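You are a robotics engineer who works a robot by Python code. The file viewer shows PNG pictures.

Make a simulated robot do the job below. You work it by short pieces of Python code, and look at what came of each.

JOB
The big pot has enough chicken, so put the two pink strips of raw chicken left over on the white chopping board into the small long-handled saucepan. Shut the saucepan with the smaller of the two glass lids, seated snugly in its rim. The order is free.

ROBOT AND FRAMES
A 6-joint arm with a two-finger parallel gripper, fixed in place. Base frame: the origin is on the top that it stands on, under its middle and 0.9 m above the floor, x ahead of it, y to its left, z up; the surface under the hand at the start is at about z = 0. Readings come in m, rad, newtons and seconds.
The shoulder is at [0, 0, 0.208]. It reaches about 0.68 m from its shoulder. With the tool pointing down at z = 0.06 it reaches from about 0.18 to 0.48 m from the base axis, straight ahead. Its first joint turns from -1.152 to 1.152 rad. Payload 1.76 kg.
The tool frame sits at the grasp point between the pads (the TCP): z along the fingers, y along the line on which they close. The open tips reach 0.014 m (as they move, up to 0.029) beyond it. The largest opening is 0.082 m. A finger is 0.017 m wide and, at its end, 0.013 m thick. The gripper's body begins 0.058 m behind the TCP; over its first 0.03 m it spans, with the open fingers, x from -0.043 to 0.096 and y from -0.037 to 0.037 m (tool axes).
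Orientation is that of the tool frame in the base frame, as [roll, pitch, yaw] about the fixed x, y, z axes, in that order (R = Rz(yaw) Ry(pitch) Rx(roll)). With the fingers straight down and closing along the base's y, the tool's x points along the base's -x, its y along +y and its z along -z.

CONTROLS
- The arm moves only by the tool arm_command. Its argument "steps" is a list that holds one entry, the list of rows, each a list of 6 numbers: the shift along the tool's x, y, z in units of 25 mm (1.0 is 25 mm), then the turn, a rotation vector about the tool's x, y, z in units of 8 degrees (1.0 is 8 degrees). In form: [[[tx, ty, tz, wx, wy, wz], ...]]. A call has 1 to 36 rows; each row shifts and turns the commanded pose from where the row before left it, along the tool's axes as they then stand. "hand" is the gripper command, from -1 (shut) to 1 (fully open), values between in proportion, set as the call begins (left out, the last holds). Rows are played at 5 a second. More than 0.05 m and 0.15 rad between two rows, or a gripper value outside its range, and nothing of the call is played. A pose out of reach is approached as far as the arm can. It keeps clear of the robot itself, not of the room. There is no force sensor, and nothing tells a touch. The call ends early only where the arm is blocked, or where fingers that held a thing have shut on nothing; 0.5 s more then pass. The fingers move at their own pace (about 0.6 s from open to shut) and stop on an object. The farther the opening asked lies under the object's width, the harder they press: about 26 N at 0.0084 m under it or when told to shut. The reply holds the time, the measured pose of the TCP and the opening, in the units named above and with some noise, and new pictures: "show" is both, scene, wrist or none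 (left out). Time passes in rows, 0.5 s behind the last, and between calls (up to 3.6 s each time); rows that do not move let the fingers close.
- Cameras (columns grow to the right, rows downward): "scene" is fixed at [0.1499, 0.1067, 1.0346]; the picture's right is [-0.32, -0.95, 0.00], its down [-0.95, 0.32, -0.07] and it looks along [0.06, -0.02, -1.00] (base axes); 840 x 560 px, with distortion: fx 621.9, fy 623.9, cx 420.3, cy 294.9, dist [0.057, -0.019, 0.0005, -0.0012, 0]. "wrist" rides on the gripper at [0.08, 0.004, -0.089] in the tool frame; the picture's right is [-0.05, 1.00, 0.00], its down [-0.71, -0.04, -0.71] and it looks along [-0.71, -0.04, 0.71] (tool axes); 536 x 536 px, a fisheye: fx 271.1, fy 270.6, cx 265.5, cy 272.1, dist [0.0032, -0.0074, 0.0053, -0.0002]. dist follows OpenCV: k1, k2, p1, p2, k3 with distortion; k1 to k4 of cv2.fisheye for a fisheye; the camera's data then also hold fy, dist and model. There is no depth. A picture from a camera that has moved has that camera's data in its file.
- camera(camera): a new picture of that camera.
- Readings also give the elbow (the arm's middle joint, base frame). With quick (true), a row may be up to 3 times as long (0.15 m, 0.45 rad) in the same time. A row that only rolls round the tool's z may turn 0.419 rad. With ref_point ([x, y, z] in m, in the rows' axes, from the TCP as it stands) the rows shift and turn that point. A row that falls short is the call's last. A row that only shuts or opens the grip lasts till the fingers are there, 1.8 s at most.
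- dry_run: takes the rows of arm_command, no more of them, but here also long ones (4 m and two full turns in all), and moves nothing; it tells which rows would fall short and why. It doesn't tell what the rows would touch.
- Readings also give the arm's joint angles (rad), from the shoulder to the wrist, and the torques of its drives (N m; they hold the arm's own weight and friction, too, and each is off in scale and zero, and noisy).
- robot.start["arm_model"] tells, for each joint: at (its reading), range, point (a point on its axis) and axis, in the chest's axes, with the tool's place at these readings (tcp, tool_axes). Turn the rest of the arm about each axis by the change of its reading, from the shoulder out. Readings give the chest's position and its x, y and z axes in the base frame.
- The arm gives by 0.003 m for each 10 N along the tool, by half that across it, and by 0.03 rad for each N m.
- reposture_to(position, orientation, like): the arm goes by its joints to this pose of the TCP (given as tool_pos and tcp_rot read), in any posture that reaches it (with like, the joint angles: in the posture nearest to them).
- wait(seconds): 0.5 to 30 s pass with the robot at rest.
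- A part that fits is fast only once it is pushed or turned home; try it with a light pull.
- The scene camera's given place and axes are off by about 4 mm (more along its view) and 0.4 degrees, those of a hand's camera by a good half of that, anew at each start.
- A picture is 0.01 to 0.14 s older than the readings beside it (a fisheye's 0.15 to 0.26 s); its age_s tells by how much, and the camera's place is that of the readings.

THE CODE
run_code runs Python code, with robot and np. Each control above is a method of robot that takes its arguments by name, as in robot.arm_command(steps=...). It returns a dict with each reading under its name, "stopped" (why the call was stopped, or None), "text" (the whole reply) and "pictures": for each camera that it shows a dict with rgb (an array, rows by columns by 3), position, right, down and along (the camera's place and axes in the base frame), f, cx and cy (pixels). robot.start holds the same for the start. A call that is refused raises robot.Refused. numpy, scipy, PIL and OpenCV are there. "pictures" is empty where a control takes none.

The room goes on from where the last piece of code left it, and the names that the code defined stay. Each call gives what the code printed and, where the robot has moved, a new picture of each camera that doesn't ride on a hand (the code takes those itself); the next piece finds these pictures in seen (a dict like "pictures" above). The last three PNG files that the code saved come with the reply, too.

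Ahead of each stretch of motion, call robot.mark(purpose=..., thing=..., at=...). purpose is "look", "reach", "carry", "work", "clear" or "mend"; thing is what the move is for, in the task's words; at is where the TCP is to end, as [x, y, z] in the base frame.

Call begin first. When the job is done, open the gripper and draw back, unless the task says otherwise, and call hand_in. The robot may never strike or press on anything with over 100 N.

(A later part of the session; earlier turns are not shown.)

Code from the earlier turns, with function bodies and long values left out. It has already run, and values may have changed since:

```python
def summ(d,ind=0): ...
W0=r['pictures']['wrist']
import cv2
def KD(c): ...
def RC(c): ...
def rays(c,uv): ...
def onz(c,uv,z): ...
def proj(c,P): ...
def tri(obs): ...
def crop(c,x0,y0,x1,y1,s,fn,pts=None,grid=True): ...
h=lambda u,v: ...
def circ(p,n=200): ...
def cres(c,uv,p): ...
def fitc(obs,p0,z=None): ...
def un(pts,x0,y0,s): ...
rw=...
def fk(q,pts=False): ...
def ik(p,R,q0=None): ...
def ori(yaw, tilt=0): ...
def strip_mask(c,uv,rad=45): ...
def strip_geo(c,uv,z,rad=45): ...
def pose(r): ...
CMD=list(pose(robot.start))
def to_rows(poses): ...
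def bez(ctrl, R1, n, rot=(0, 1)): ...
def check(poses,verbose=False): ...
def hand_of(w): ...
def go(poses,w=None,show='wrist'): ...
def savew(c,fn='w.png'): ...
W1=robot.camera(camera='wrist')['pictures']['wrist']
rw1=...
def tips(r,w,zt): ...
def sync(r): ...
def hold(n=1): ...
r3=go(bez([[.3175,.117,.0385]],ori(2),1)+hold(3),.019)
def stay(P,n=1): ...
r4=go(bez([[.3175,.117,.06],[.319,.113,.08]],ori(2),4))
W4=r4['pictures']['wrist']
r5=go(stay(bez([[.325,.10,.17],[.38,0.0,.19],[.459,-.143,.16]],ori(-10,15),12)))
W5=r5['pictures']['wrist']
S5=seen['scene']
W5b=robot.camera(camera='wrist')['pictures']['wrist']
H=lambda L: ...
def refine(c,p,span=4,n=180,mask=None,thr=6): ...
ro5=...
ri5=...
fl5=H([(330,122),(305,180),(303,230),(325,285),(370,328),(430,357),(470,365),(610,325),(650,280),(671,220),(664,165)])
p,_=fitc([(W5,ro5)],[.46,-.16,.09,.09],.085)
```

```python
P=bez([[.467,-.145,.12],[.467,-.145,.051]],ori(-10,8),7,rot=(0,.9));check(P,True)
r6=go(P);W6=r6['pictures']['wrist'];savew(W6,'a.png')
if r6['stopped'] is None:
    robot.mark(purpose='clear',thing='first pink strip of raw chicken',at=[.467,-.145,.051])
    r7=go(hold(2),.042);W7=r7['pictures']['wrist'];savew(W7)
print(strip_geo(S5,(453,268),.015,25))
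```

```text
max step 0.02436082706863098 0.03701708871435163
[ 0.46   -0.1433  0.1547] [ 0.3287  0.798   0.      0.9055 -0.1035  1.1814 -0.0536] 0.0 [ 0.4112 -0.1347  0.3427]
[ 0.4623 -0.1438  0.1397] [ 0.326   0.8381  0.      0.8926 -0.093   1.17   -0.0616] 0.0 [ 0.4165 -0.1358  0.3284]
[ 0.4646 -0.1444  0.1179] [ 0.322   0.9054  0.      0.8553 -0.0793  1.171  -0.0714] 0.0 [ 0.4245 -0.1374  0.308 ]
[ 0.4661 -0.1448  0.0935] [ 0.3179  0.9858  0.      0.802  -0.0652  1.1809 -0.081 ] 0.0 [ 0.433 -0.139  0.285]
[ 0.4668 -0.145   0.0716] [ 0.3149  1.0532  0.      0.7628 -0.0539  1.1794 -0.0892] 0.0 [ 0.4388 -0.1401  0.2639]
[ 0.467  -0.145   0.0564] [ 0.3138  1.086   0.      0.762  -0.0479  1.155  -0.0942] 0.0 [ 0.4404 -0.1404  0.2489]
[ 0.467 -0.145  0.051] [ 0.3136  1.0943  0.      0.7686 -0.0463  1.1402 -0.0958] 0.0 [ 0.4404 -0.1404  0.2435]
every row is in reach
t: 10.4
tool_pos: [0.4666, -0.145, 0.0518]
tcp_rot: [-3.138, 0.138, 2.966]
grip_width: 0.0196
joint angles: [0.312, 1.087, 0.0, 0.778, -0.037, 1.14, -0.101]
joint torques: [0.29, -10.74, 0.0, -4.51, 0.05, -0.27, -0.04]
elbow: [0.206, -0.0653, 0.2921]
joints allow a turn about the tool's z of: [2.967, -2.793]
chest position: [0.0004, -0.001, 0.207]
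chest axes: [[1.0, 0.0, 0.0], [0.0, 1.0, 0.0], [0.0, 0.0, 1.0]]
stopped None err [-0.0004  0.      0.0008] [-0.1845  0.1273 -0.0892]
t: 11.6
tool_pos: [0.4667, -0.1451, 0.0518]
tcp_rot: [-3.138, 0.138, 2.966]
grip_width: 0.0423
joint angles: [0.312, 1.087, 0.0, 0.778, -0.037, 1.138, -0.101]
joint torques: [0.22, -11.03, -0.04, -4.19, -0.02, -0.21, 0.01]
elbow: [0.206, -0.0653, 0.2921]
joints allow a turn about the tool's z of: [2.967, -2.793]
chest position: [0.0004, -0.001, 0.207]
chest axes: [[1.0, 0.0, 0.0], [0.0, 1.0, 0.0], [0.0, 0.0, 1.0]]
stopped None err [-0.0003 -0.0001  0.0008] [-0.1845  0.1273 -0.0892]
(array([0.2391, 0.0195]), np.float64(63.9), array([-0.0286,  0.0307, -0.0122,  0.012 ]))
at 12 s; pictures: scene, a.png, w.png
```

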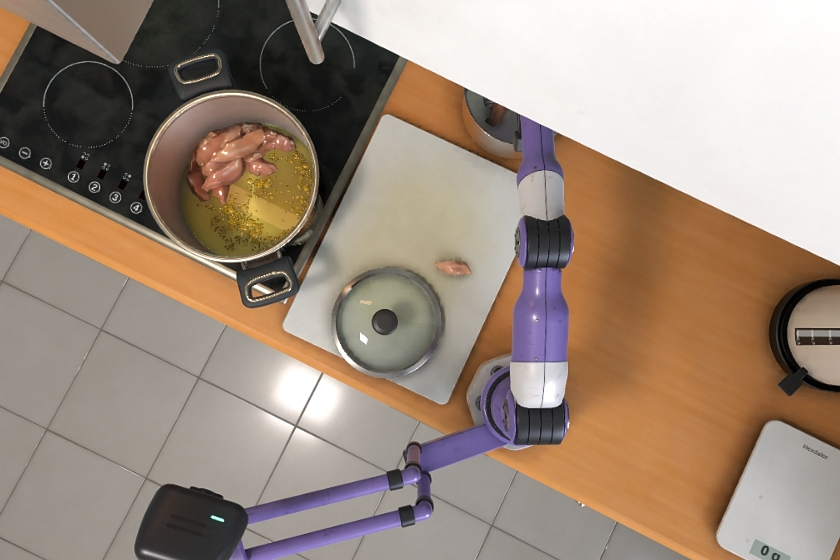

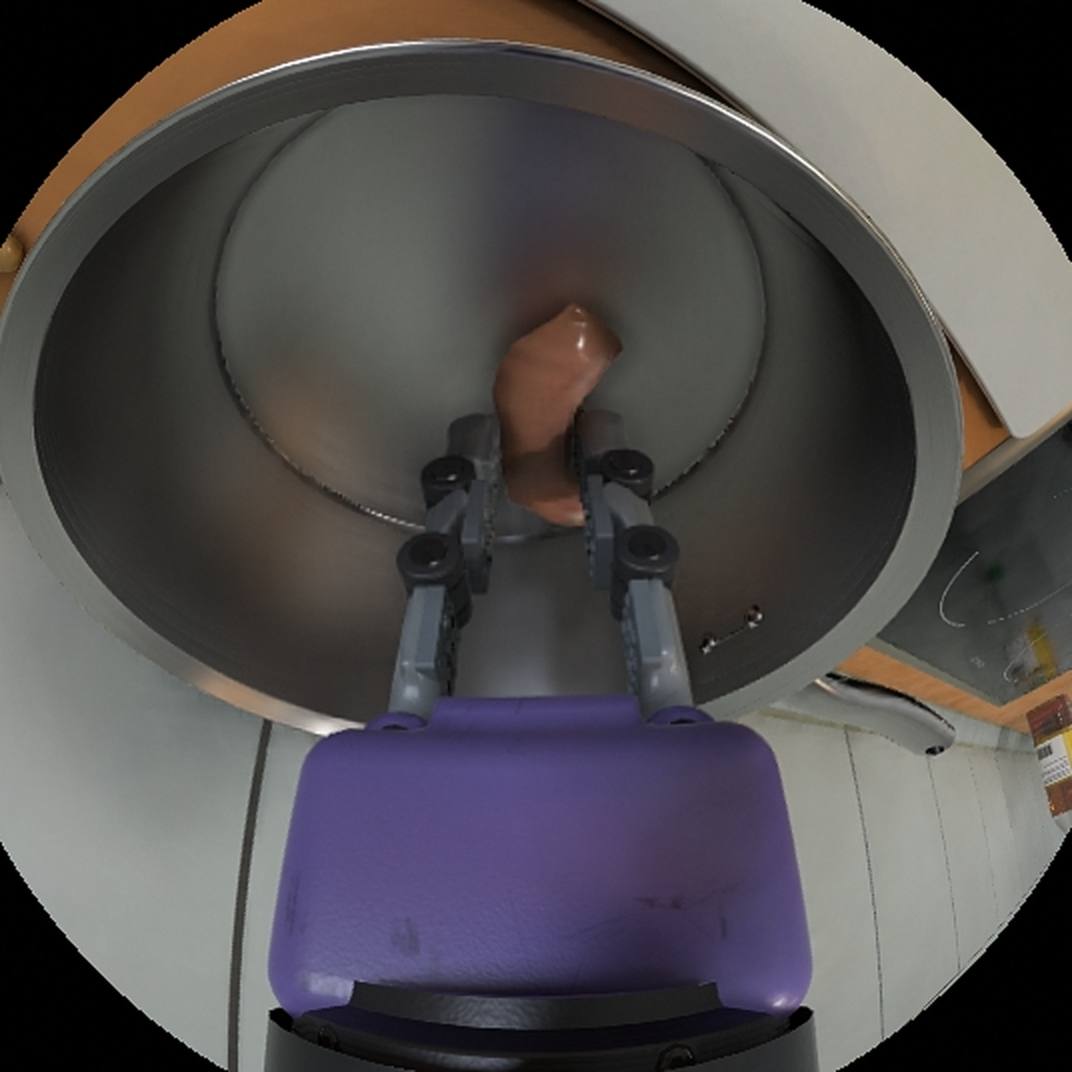

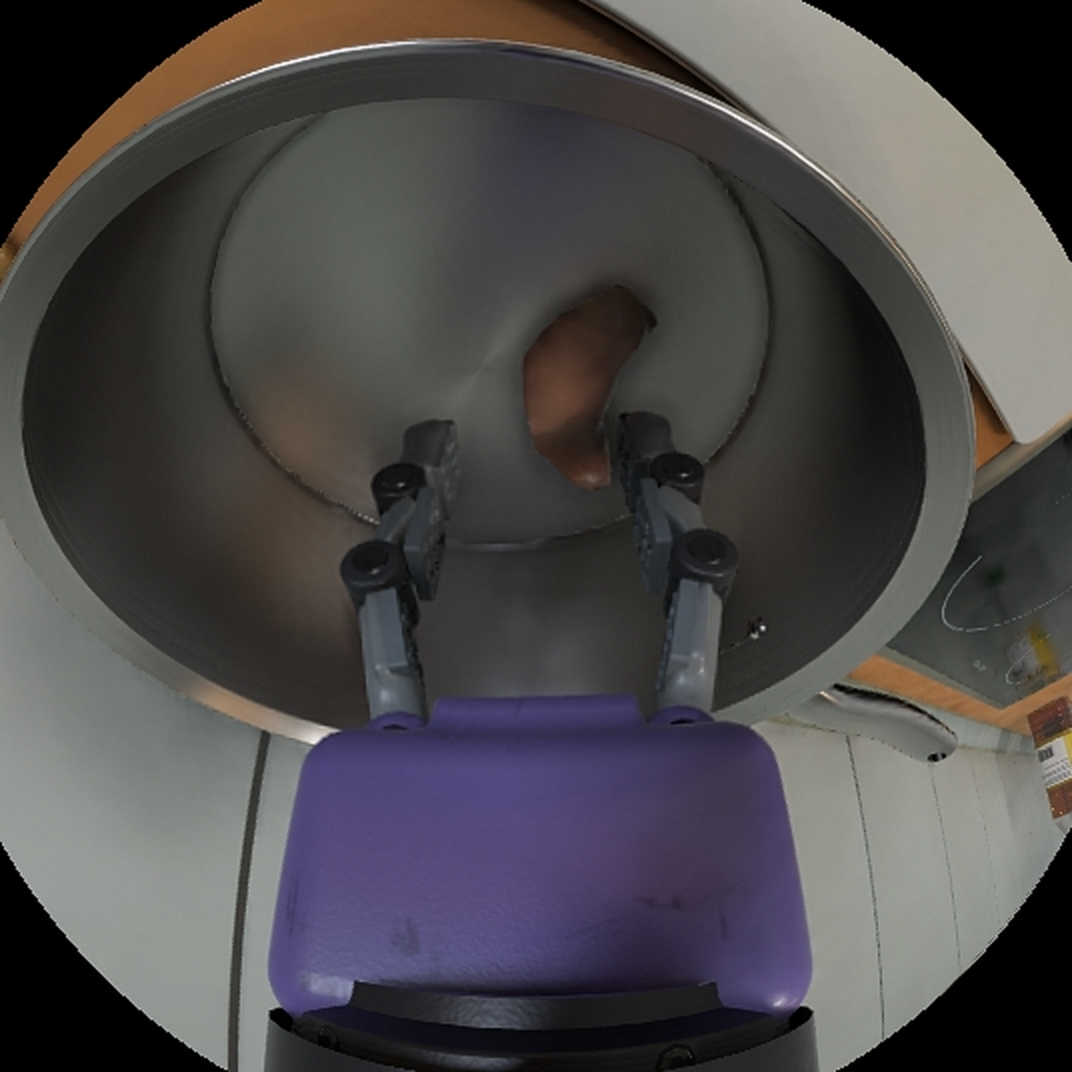

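```python
P=stay(bez([[.467,-.145,.20],[.42,-.12,.21],[.2355,.024,.20],[.2355,.024,.08]],ori(64),17,rot=(.17,.95)))
check(P,True)
```

```text
max step 0.039573658898976946 0.18866652600195338
[ 0.467  -0.145   0.0547] [ 0.3137  1.0886  0.      0.7643 -0.0474  1.1501 -0.0947] 0.0 [ 0.4404 -0.1404  0.2472]
[ 0.4668 -0.1449  0.0655] [ 0.314   1.0721  0.      0.7513 -0.0509  1.1795 -0.0913] 0.0 [ 0.4402 -0.1403  0.258 ]
[ 0.466  -0.1444  0.0831] [ 0.3143  1.0449  0.      0.7309 -0.0577  1.2271 -0.0843] 0.0 [ 0.4394 -0.1398  0.2756]
[ 0.4632 -0.1428  0.1068] [ 0.314   1.0022  0.      0.7149 -0.069   1.2857 -0.0721] 0.0 [ 0.4366 -0.1381  0.2993]
[ 0.4559 -0.1381  0.1347] [ 0.3123  0.929   0.      0.736  -0.0902  1.3401 -0.0751] 0.0 [ 0.4297 -0.1339  0.3272]
[ 0.4395 -0.1272  0.1617] [ 0.3051  0.8003  0.      0.8543 -0.1167  1.36   -0.1373] 0.0 [ 0.4148 -0.1244  0.3545]
[ 0.4132 -0.1089  0.1796] [ 0.2836  0.6269  0.      1.0722 -0.1137  1.3298 -0.257 ] 0.0 [ 0.3911 -0.1079  0.3727]
[ 0.3822 -0.0866  0.1866] [ 0.2493  0.4589  0.      1.3048 -0.098   1.2839 -0.4098] 0.0 [ 0.3634 -0.0874  0.3801]
[ 0.3503 -0.0631  0.1856] [ 0.2034  0.3125  0.      1.5183 -0.0779  1.2376 -0.5724] 0.0 [ 0.3356 -0.0652  0.3795]
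[ 0.3196 -0.0402  0.1787] [ 0.1464  0.1897  0.      1.7087 -0.0553  1.1906 -0.7244] 0.0 [ 0.3091 -0.0427  0.3728]
[ 0.2917 -0.0192  0.1668] [ 0.0809  0.0935  0.      1.8761 -0.0338  1.1377 -0.8473] 0.0 [ 0.285  -0.0214  0.361 ]
[ 0.2683 -0.0013  0.1506] [ 0.014   0.0292  0.      2.0191 -0.0172  1.0737 -0.9317] 0.0 [ 0.2645 -0.0029  0.3449]
[0.251  0.012  0.1312] [-0.0437  0.0032  0.      2.1328 -0.0069  0.9965 -0.982 ] 0.0 [0.2493 0.0112 0.3256]
[0.2408 0.0199 0.1112] [-0.0816  0.0148  0.      2.2111 -0.0016  0.9134 -1.0118] 0.0 [0.2404 0.0197 0.3056]
[0.2366 0.0232 0.0944] [-0.0978  0.0464  0.      2.2555 -0.      0.8398 -1.0193] 0.0 [0.2367 0.0232 0.2888]
[0.2356 0.0239 0.0837] [-0.1014  0.075   0.      2.2755 -0.      0.7912 -1.0157] 0.0 [0.2357 0.0239 0.2781]
[0.2355 0.024  0.08  ] [-0.1017  0.0862  0.      2.2807 -0.      0.7748 -1.0154] 0.0 [0.2356 0.024  0.2744]
[0.2355 0.024  0.08  ] [-0.1017  0.0862  0.      2.2807 -0.      0.7748 -1.0154] 0.0 [0.2356 0.024  0.2744]
every row is in reach
at 12 s; pictures: scene
```

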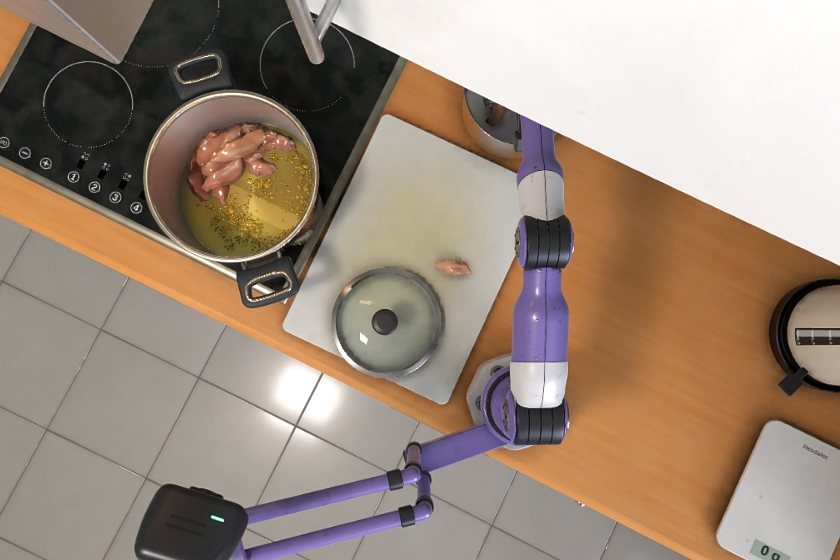

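```python
P=stay(bez([[.467,-.145,.19],[.42,-.12,.19],[.2355,.024,.18],[.2355,.024,.078]],ori(64),20,rot=(.12,1)))
check(P)
robot.mark(purpose='reach',thing='second pink strip of raw chicken',at=[.2355,.024,.0385])
r8=go(P);W8=r8['pictures']['wrist'];savew(W8)
for z in (.01,.015):print(strip_geo(W8,proj(W8,[.2355,.024,.015])[0],z,70))
```

```text
max step 0.031932889755535175 0.14378954670336724
every row is in reach
t: 15.9
tool_pos: [0.2338, 0.0226, 0.0776]
tcp_rot: [-3.138, -0.008, -2.03]
grip_width: 0.0423
joint angles: [-0.106, 0.087, 0.0, 2.288, 0.012, 0.768, -1.014]
joint torques: [0.15, -5.04, 0.0, -2.97, -0.01, -0.02, 0.05]
elbow: [0.0446, 0.0074, 0.4343]
joints allow a turn about the tool's z of: [4.014, -1.92]
chest position: [0.0004, -0.001, 0.207]
chest axes: [[1.0, 0.0, 0.0], [0.0, 1.0, 0.0], [0.0, 0.0, 1.0]]
stopped None err [-0.0017 -0.0014 -0.0004] [-0.5022  0.0173 -0.3096]
(array([0.2316, 0.0213]), np.float64(62.7), array([-0.0291,  0.0304, -0.012 ,  0.0134]))
(array([0.2304, 0.0191]), np.float64(62.7), array([-0.0282,  0.0294, -0.0116,  0.0129]))
at 16 s; pictures: scene, w.png
```

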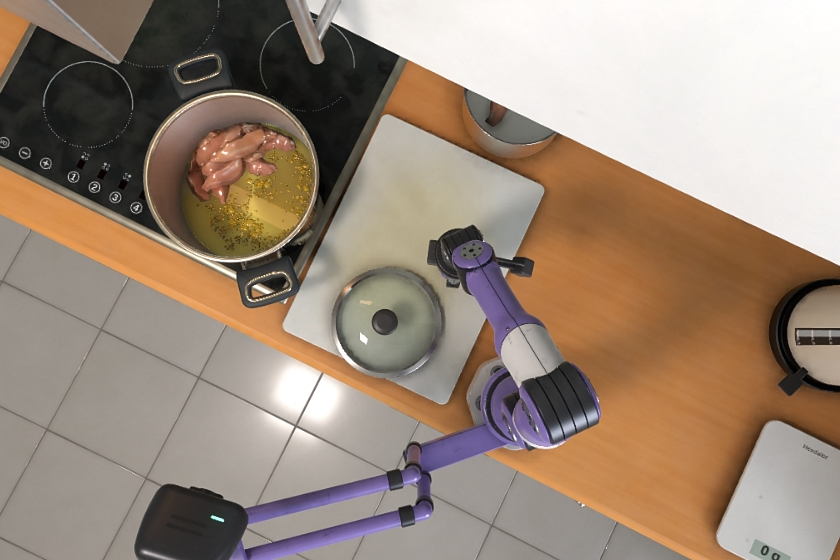

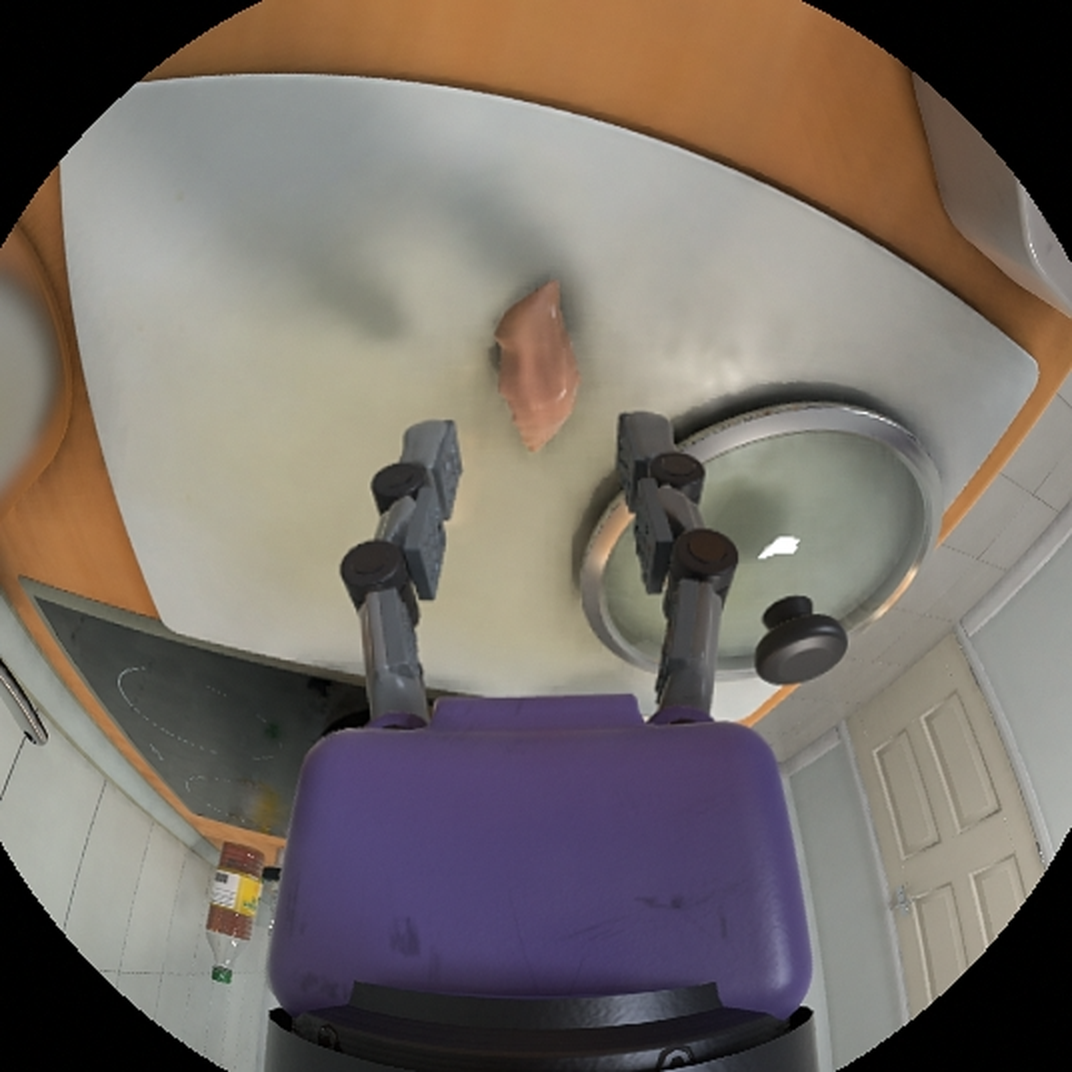

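```python
r9=go(bez([[.2335,.0225,.0383]],ori(63.5),4),show='none')
r10=go(hold(2),.0165);W10=r10['pictures']['wrist'];savew(W10)
```

```text
t: 17.2
tool_pos: [0.2329, 0.0225, 0.0396]
tcp_rot: [-3.138, -0.008, -2.03]
grip_width: 0.0423
joint angles: [-0.105, 0.222, 0.0, 2.334, 0.01, 0.588, -1.012]
joint torques: [0.23, -5.55, 0.03, -2.28, 0.1, -0.09, -0.04]
elbow: [0.0746, 0.0072, 0.4268]
joints allow a turn about the tool's z of: [4.014, -1.92]
chest position: [0.0004, -0.001, 0.207]
chest axes: [[1.0, 0.0, 0.0], [0.0, 1.0, 0.0], [0.0, 0.0, 1.0]]
stopped None err [-0.0006  0.      0.0013] [-0.5021  0.0195  0.1904]
t: 18.1
tool_pos: [0.2329, 0.0224, 0.0396]
tcp_rot: [-3.138, -0.008, -2.03]
grip_width: 0.0171
joint angles: [-0.105, 0.222, 0.0, 2.334, 0.01, 0.588, -1.012]
joint torques: [0.17, -4.99, 0.03, -2.46, 0.03, 0.01, -0.01]
elbow: [0.0747, 0.0109, 0.427]
joints allow a turn about the tool's z of: [4.014, -1.92]
chest position: [0.0004, -0.001, 0.207]
chest axes: [[1.0, 0.0, 0.0], [0.0, 1.0, 0.0], [0.0, 0.0, 1.0]]
stopped None err [-0.0006 -0.0001  0.0013] [-0.5021  0.0195  0.1904]
at 18 s; pictures: scene, w.png
```

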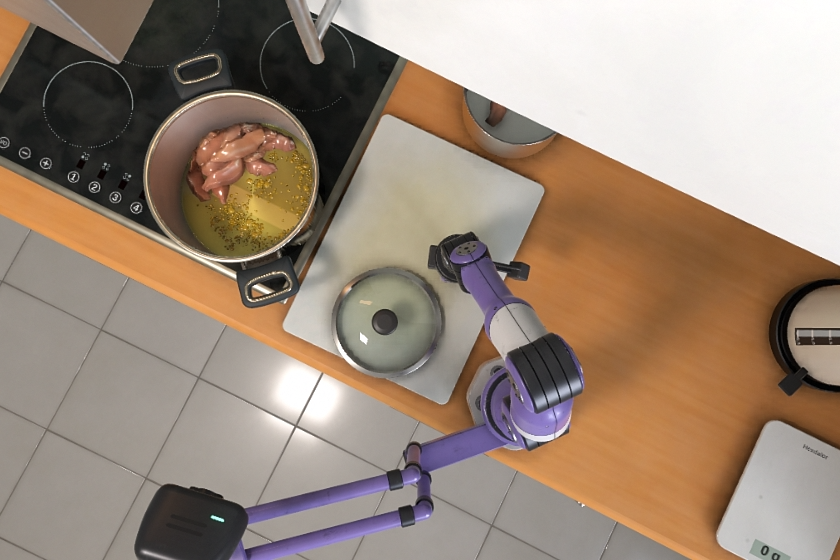

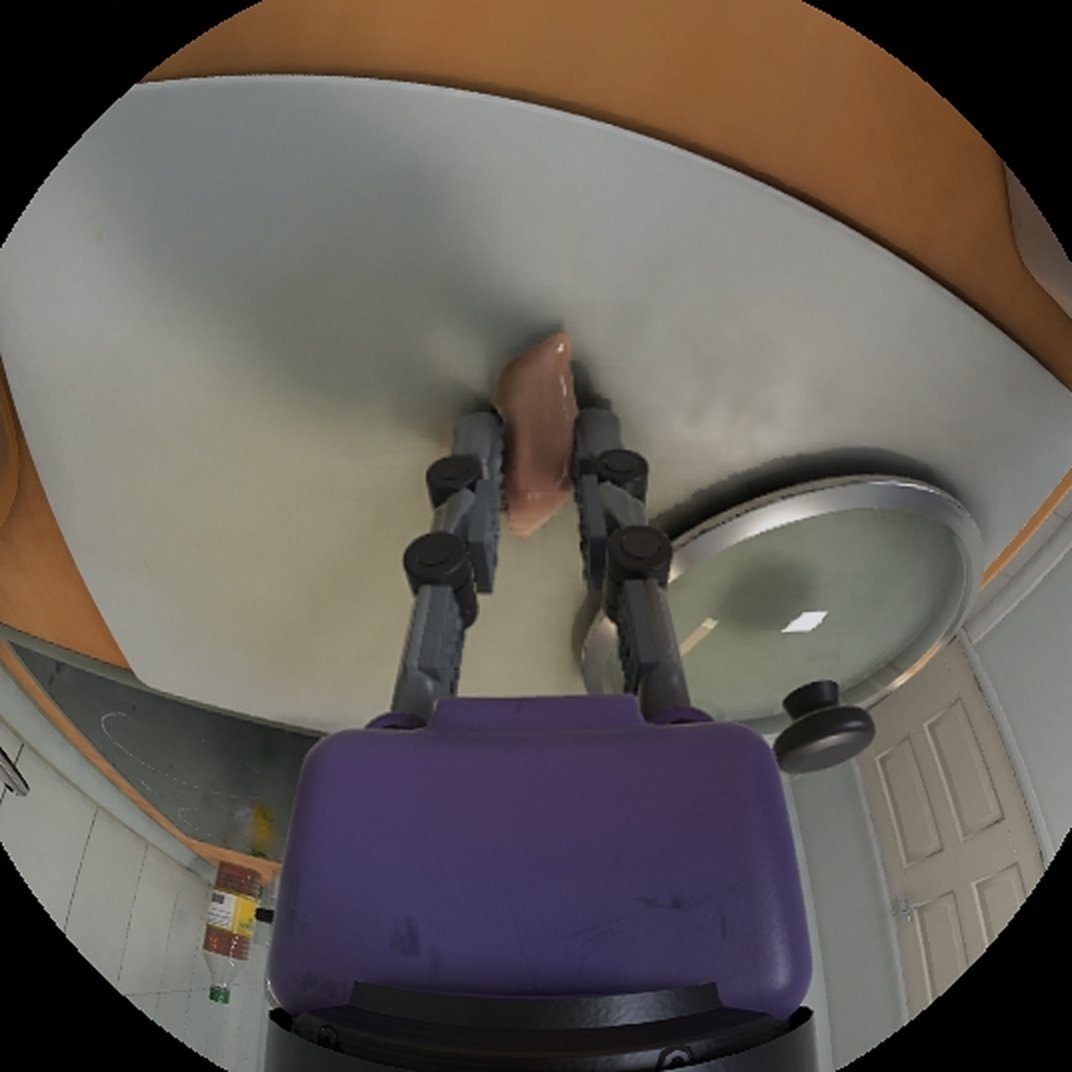

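```python
robot.mark(purpose='carry',thing='second pink strip of raw chicken',at=[.459,-.181,.05])
r11=go(bez([[.2335,.0225,.06],[.237,.020,.08]],ori(61),4));W11=r11['pictures']['wrist'];savew(W11)
P=stay(bez([[.255,.008,.19],[.42,-.15,.18],[.459,-.181,.21],[.459,-.181,.049]],ori(-12,8),21,rot=(0,.86)));check(P,True)
```

```text
t: 19.4
tool_pos: [0.2348, 0.0207, 0.0799]
tcp_rot: [-3.135, -0.005, -2.077]
grip_width: 0.0162
joint angles: [-0.096, 0.079, 0.0, 2.29, 0.012, 0.771, -0.976]
joint torques: [-0.13, -4.9, 0.01, -2.87, 0.12, -0.11, 0.04]
elbow: [0.0442, 0.0042, 0.4367]
joints allow a turn about the tool's z of: [3.84, -1.92]
chest position: [0.0004, -0.001, 0.207]
chest axes: [[1.0, 0.0, 0.0], [0.0, 1.0, 0.0], [0.0, 0.0, 1.0]]
stopped None err [-0.0022  0.0007 -0.0001] [-0.4337 -0.1915 -0.0024]
max step 0.031767261167426945 0.13733930389121687
[0.2374 0.0197 0.0823] [-0.0828  0.0843  0.      2.271  -0.0003  0.7859 -0.9776] 0.0 [0.2374 0.0197 0.2767]
[0.2389 0.0186 0.0891] [-0.0769  0.0681  0.      2.2561 -0.001   0.8156 -0.9694] 0.0 [0.2387 0.0184 0.2835]
[0.2425 0.0157 0.0998] [-0.0629  0.0486  0.      2.2267 -0.0026  0.8618 -0.9572] 0.0 [0.2417 0.0153 0.2942]
[0.2491 0.01   0.113 ] [-0.0365  0.0363  0.      2.1781 -0.0055  0.9182 -0.9415] 0.0 [0.2475 0.0093 0.3074]
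[0.2596 0.0007 0.127 ] [ 0.0036  0.0411  0.      2.1087 -0.0104  0.9765 -0.9198] 0.0 [ 0.2567 -0.0004  0.3214]
[ 0.2738 -0.0122  0.1402] [ 0.0544  0.0675  0.      2.0198 -0.0181  1.0306 -0.8862] 0.0 [ 0.2692 -0.0138  0.3345]
[ 0.2912 -0.0281  0.1517] [ 0.1104  0.1153  0.      1.9133 -0.029   1.0787 -0.8345] 0.0 [ 0.2844 -0.0301  0.3459]
[ 0.311  -0.0464  0.1612] [ 0.1665  0.1821  0.      1.7905 -0.0429  1.1221 -0.7617] 0.0 [ 0.3016 -0.0485  0.3553]
[ 0.3327 -0.0664  0.1685] [ 0.2192  0.2655  0.      1.6515 -0.0589  1.1634 -0.6692] 0.0 [ 0.3203 -0.0683  0.3625]
[ 0.3555 -0.0874  0.1734] [ 0.2663  0.3641  0.      1.4954 -0.0762  1.2058 -0.5623] 0.0 [ 0.34   -0.0887  0.3672]
[ 0.3788 -0.1089  0.1756] [ 0.307   0.4782  0.      1.32   -0.0949  1.252  -0.4477] 0.0 [ 0.3604 -0.1092  0.3691]
[ 0.4019 -0.1301  0.1739] [ 0.3415  0.6093  0.      1.1231 -0.1173  1.3036 -0.3315] 0.0 [ 0.381  -0.1291  0.3671]
[ 0.4236 -0.1498  0.1663] [ 0.3701  0.7582  0.      0.9075 -0.1472  1.3579 -0.2171] 0.0 [ 0.4005 -0.1474  0.3593]
[ 0.4411 -0.1655  0.1502] [ 0.3901  0.9079  0.      0.7109 -0.1728  1.3949 -0.1191] 0.0 [ 0.4164 -0.1617  0.343 ]
[ 0.4513 -0.1745  0.128 ] [ 0.3955  1.0065  0.      0.6221 -0.1459  1.3783 -0.0828] 0.0 [ 0.4255 -0.1696  0.3206]
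[ 0.456  -0.1785  0.1056] [ 0.3943  1.0532  0.      0.6261 -0.105   1.3238 -0.0814] 0.0 [ 0.4296 -0.1729  0.2981]
[ 0.4579 -0.1801  0.0859] [ 0.3939  1.0848  0.      0.646  -0.0872  1.2726 -0.0996] 0.0 [ 0.4315 -0.1746  0.2784]
[ 0.4587 -0.1808  0.0701] [ 0.3933  1.1066  0.      0.6686 -0.0759  1.2283 -0.1107] 0.0 [ 0.4323 -0.1752  0.2626]
[ 0.4589 -0.181   0.0584] [ 0.3928  1.1227  0.      0.6851 -0.0694  1.1958 -0.1172] 0.0 [ 0.4325 -0.1754  0.251 ]
[ 0.459  -0.181   0.0514] [ 0.3925  1.1328  0.      0.6946 -0.066   1.1762 -0.1205] 0.0 [ 0.4326 -0.1754  0.2439]
[ 0.459 -0.181  0.049] [ 0.3923  1.1363  0.      0.6975 -0.065   1.1698 -0.1215] 0.0 [ 0.4326 -0.1754  0.2415]
[ 0.459 -0.181  0.049] [ 0.3923  1.1363  0.      0.6975 -0.065   1.1698 -0.1215] 0.0 [ 0.4326 -0.1754  0.2415]
every row is in reach
at 19 s; pictures: scene, w.png
```

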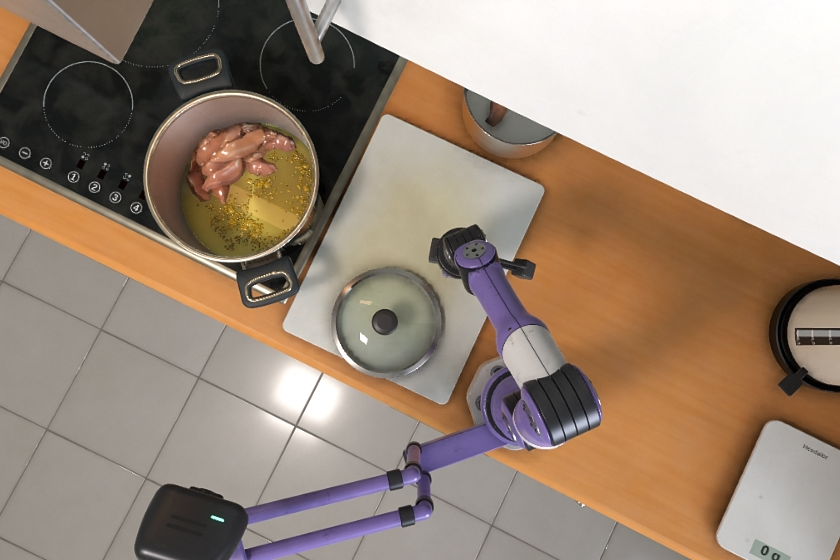

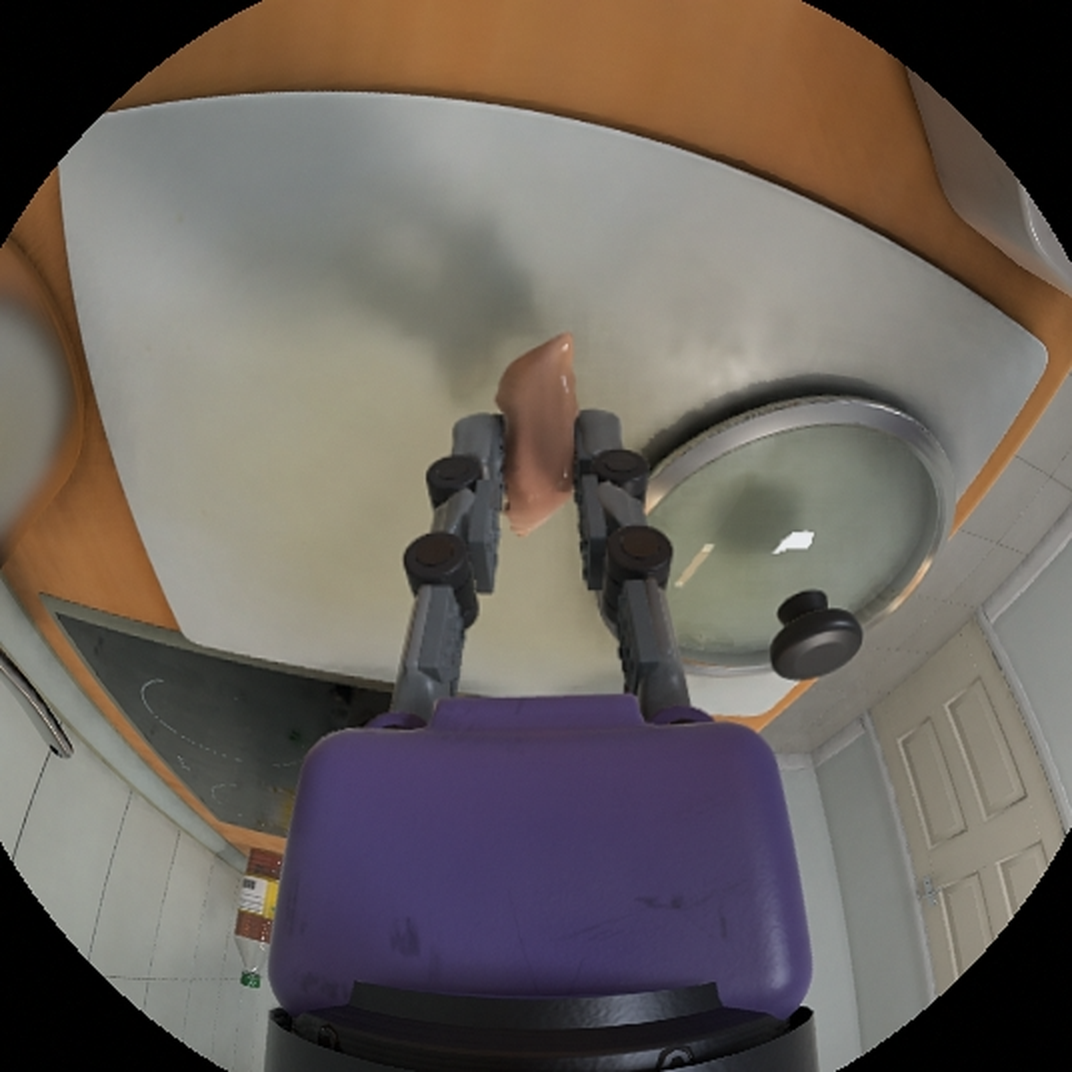

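```python
r12=go(P[:-1]);W12=r12['pictures']['wrist'];savew(W12,'a.png')
if r12['stopped'] is None:
    robot.mark(purpose='clear',thing='second pink strip of raw chicken',at=[.459,-.181,.05])
    r13=go(hold(2),.040);W13=r13['pictures']['wrist'];savew(W13)
```

```text
t: 23.9
tool_pos: [0.4575, -0.1817, 0.0491]
tcp_rot: [-3.135, 0.136, 2.932]
grip_width: 0.0162
joint angles: [0.391, 1.133, 0.0, 0.705, -0.049, 1.169, -0.138]
joint torques: [0.23, -11.81, 0.06, -4.02, 0.07, -0.29, -0.06]
elbow: [0.203, -0.0863, 0.2831]
joints allow a turn about the tool's z of: [3.142, -2.793]
chest position: [0.0004, -0.001, 0.207]
chest axes: [[1.0, 0.0, 0.0], [0.0, 1.0, 0.0], [0.0, 0.0, 1.0]]
stopped None err [-0.0015 -0.0007  0.0001] [-0.3228  0.281  -0.0607]
t: 24.8
tool_pos: [0.4575, -0.1817, 0.0491]
tcp_rot: [-3.135, 0.136, 2.932]
grip_width: 0.0397
joint angles: [0.391, 1.131, 0.0, 0.705, -0.049, 1.168, -0.138]
joint torques: [0.19, -11.26, -0.04, -4.18, 0.0, -0.19, -0.01]
elbow: [0.203, -0.0863, 0.2831]
joints allow a turn about the tool's z of: [3.142, -2.793]
chest position: [0.0004, -0.001, 0.207]
chest axes: [[1.0, 0.0, 0.0], [0.0, 1.0, 0.0], [0.0, 0.0, 1.0]]
stopped None err [-0.0015 -0.0007  0.0001] [-0.3228  0.281  -0.0607]
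at 25 s; pictures: scene, a.png, w.png
```

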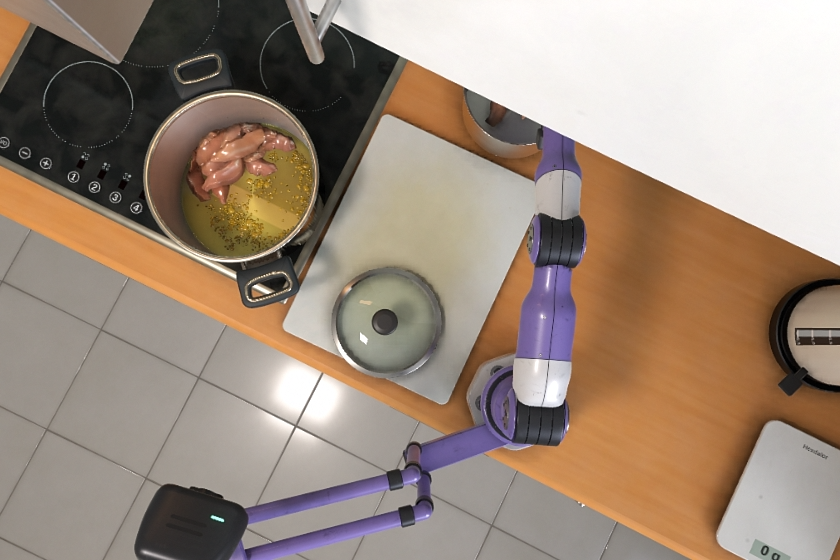

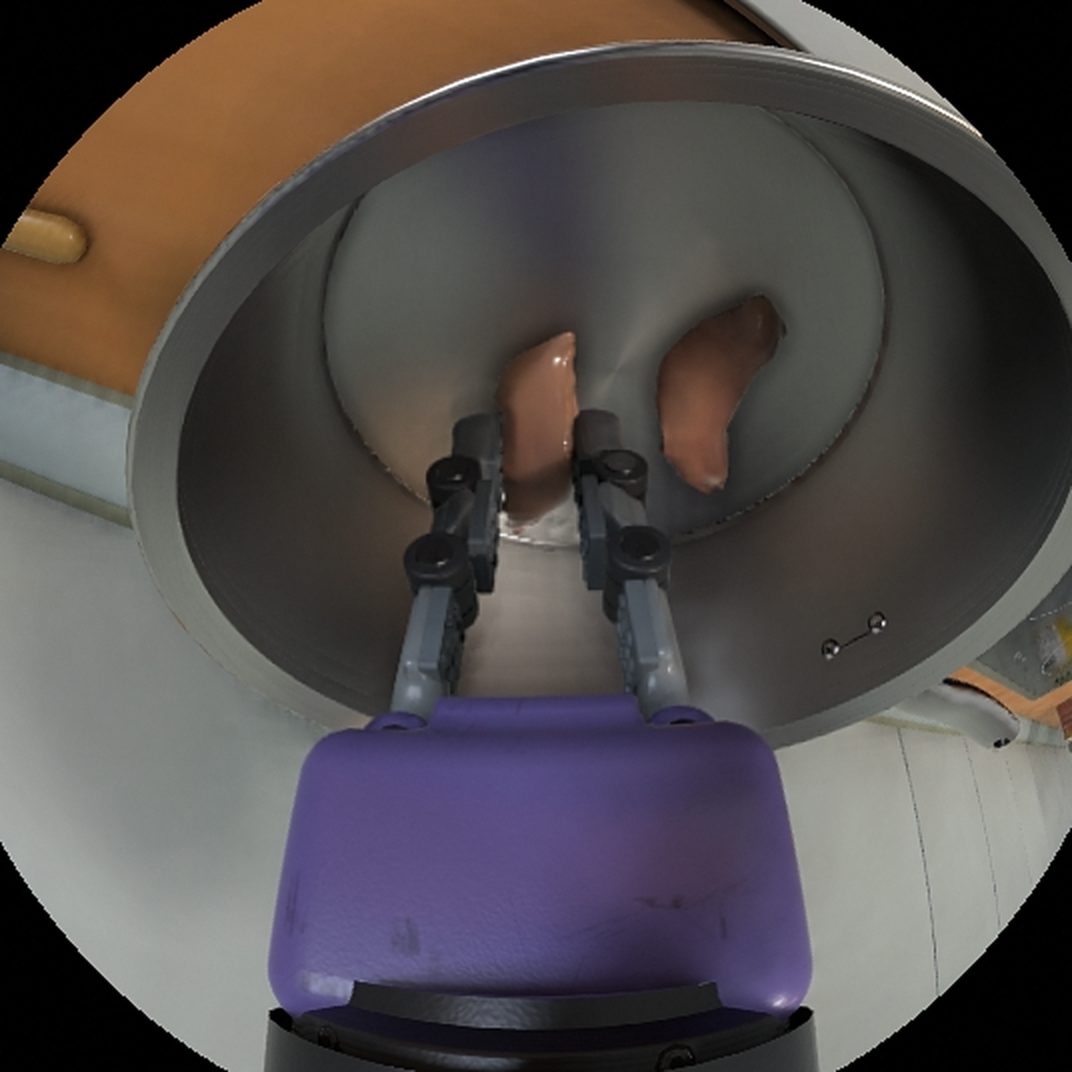

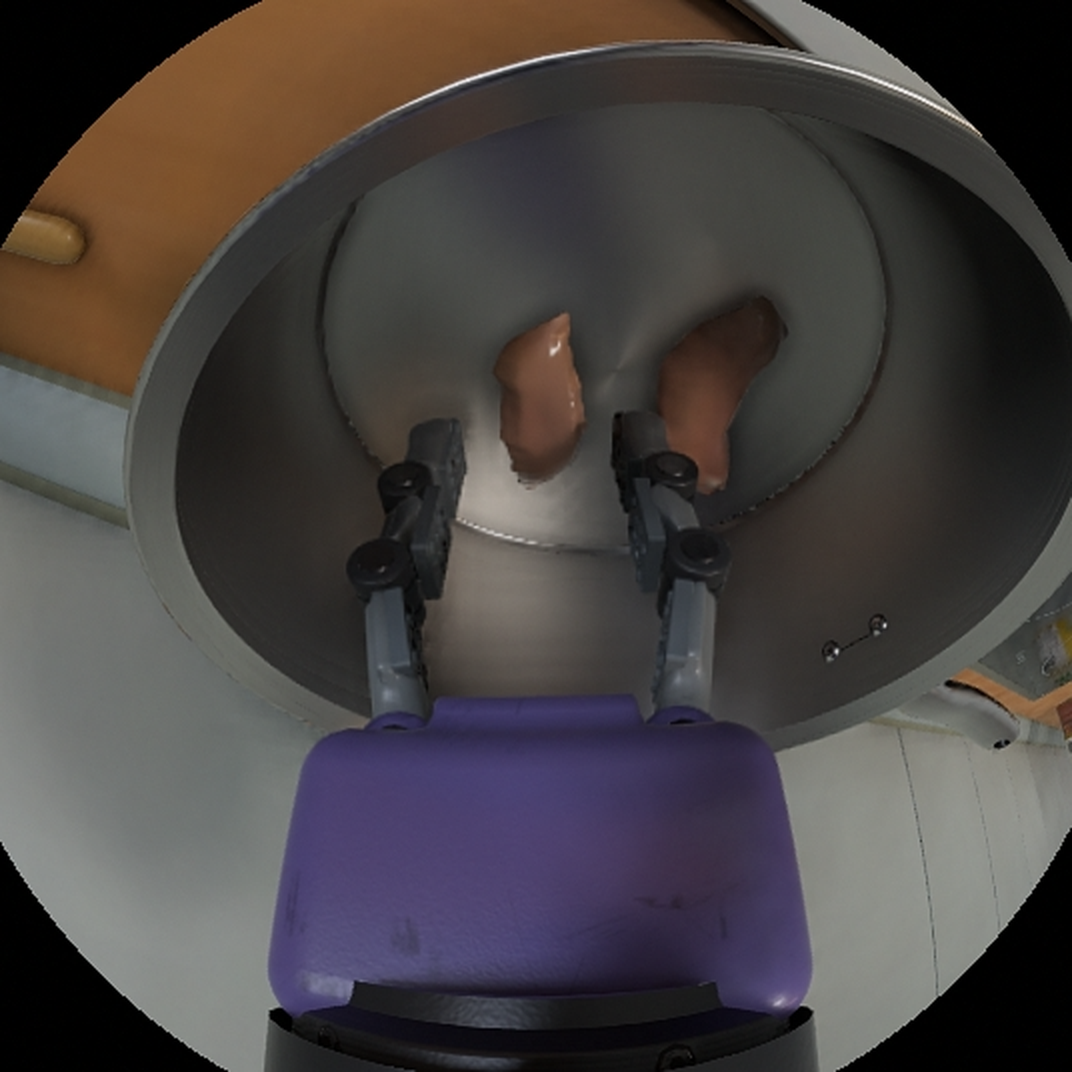

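```python
W3=r3['pictures']['wrist']
ro7=H([(450,39),(300,60),(150,124),(60,205),(10,275),(40,585),(130,663),(230,718),(300,742),(870,655),(940,585),(975,470),(962,360),(915,260),(840,178),(740,108),(600,55)])
ri7=H([(450,98),(310,117),(180,168),(80,258),(30,360),(25,460),(65,560),(150,643),(260,701),(770,688),(850,625),(910,535),(927,440),(895,320),(820,225),(700,157),(580,112)])
ro13=H([(670,40),(520,62),(380,117),(260,200),(175,305),(127,420),(128,530),(170,622),(250,695),(320,731),(800,743),(900,708),(1000,649),(1060,590),(950,110),(820,56)])
ri13=H([(690,102),(540,118),(420,162),(300,238),(215,340),(177,450),(188,555),(240,640),(330,700),(800,716),(900,680),(1000,607),(1055,540),(1040,265),(960,180),(850,124)])
print(fitc([(W0,rw),(W5,ro5),(W7,ro7),(W13,ro13)],[.45,-.12,.09,.085]))
print(fitc([(W7,ro7),(W13,ro13)],[.46,-.16,.09,.085]))
print(fitc([(W5,ri5),(W7,ri7),(W13,ri13)],[.46,-.16,.09,.085]))
print(fitc([(W7,ri7),(W13,ri13)],[.46,-.16,.09,.085]))
crop(W10,280,210,510,400,5,'a.png');crop(W8,275,180,485,355,5,'b.png');crop(W10,375,330,450,395,12,'c.png')
```

```text
(array([ 0.4584, -0.1579,  0.0892,  0.0876]), np.float64(3.4517158216618786))
(array([ 0.461 , -0.1579,  0.0878,  0.0902]), np.float64(1.9868791175931577))
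(array([ 0.4583, -0.1581,  0.0829,  0.0826]), np.float64(3.693824298439855))
(array([ 0.4606, -0.1579,  0.0814,  0.0848]), np.float64(2.106113637173858))
at 25 s; pictures: a.png, b.png, c.png
```

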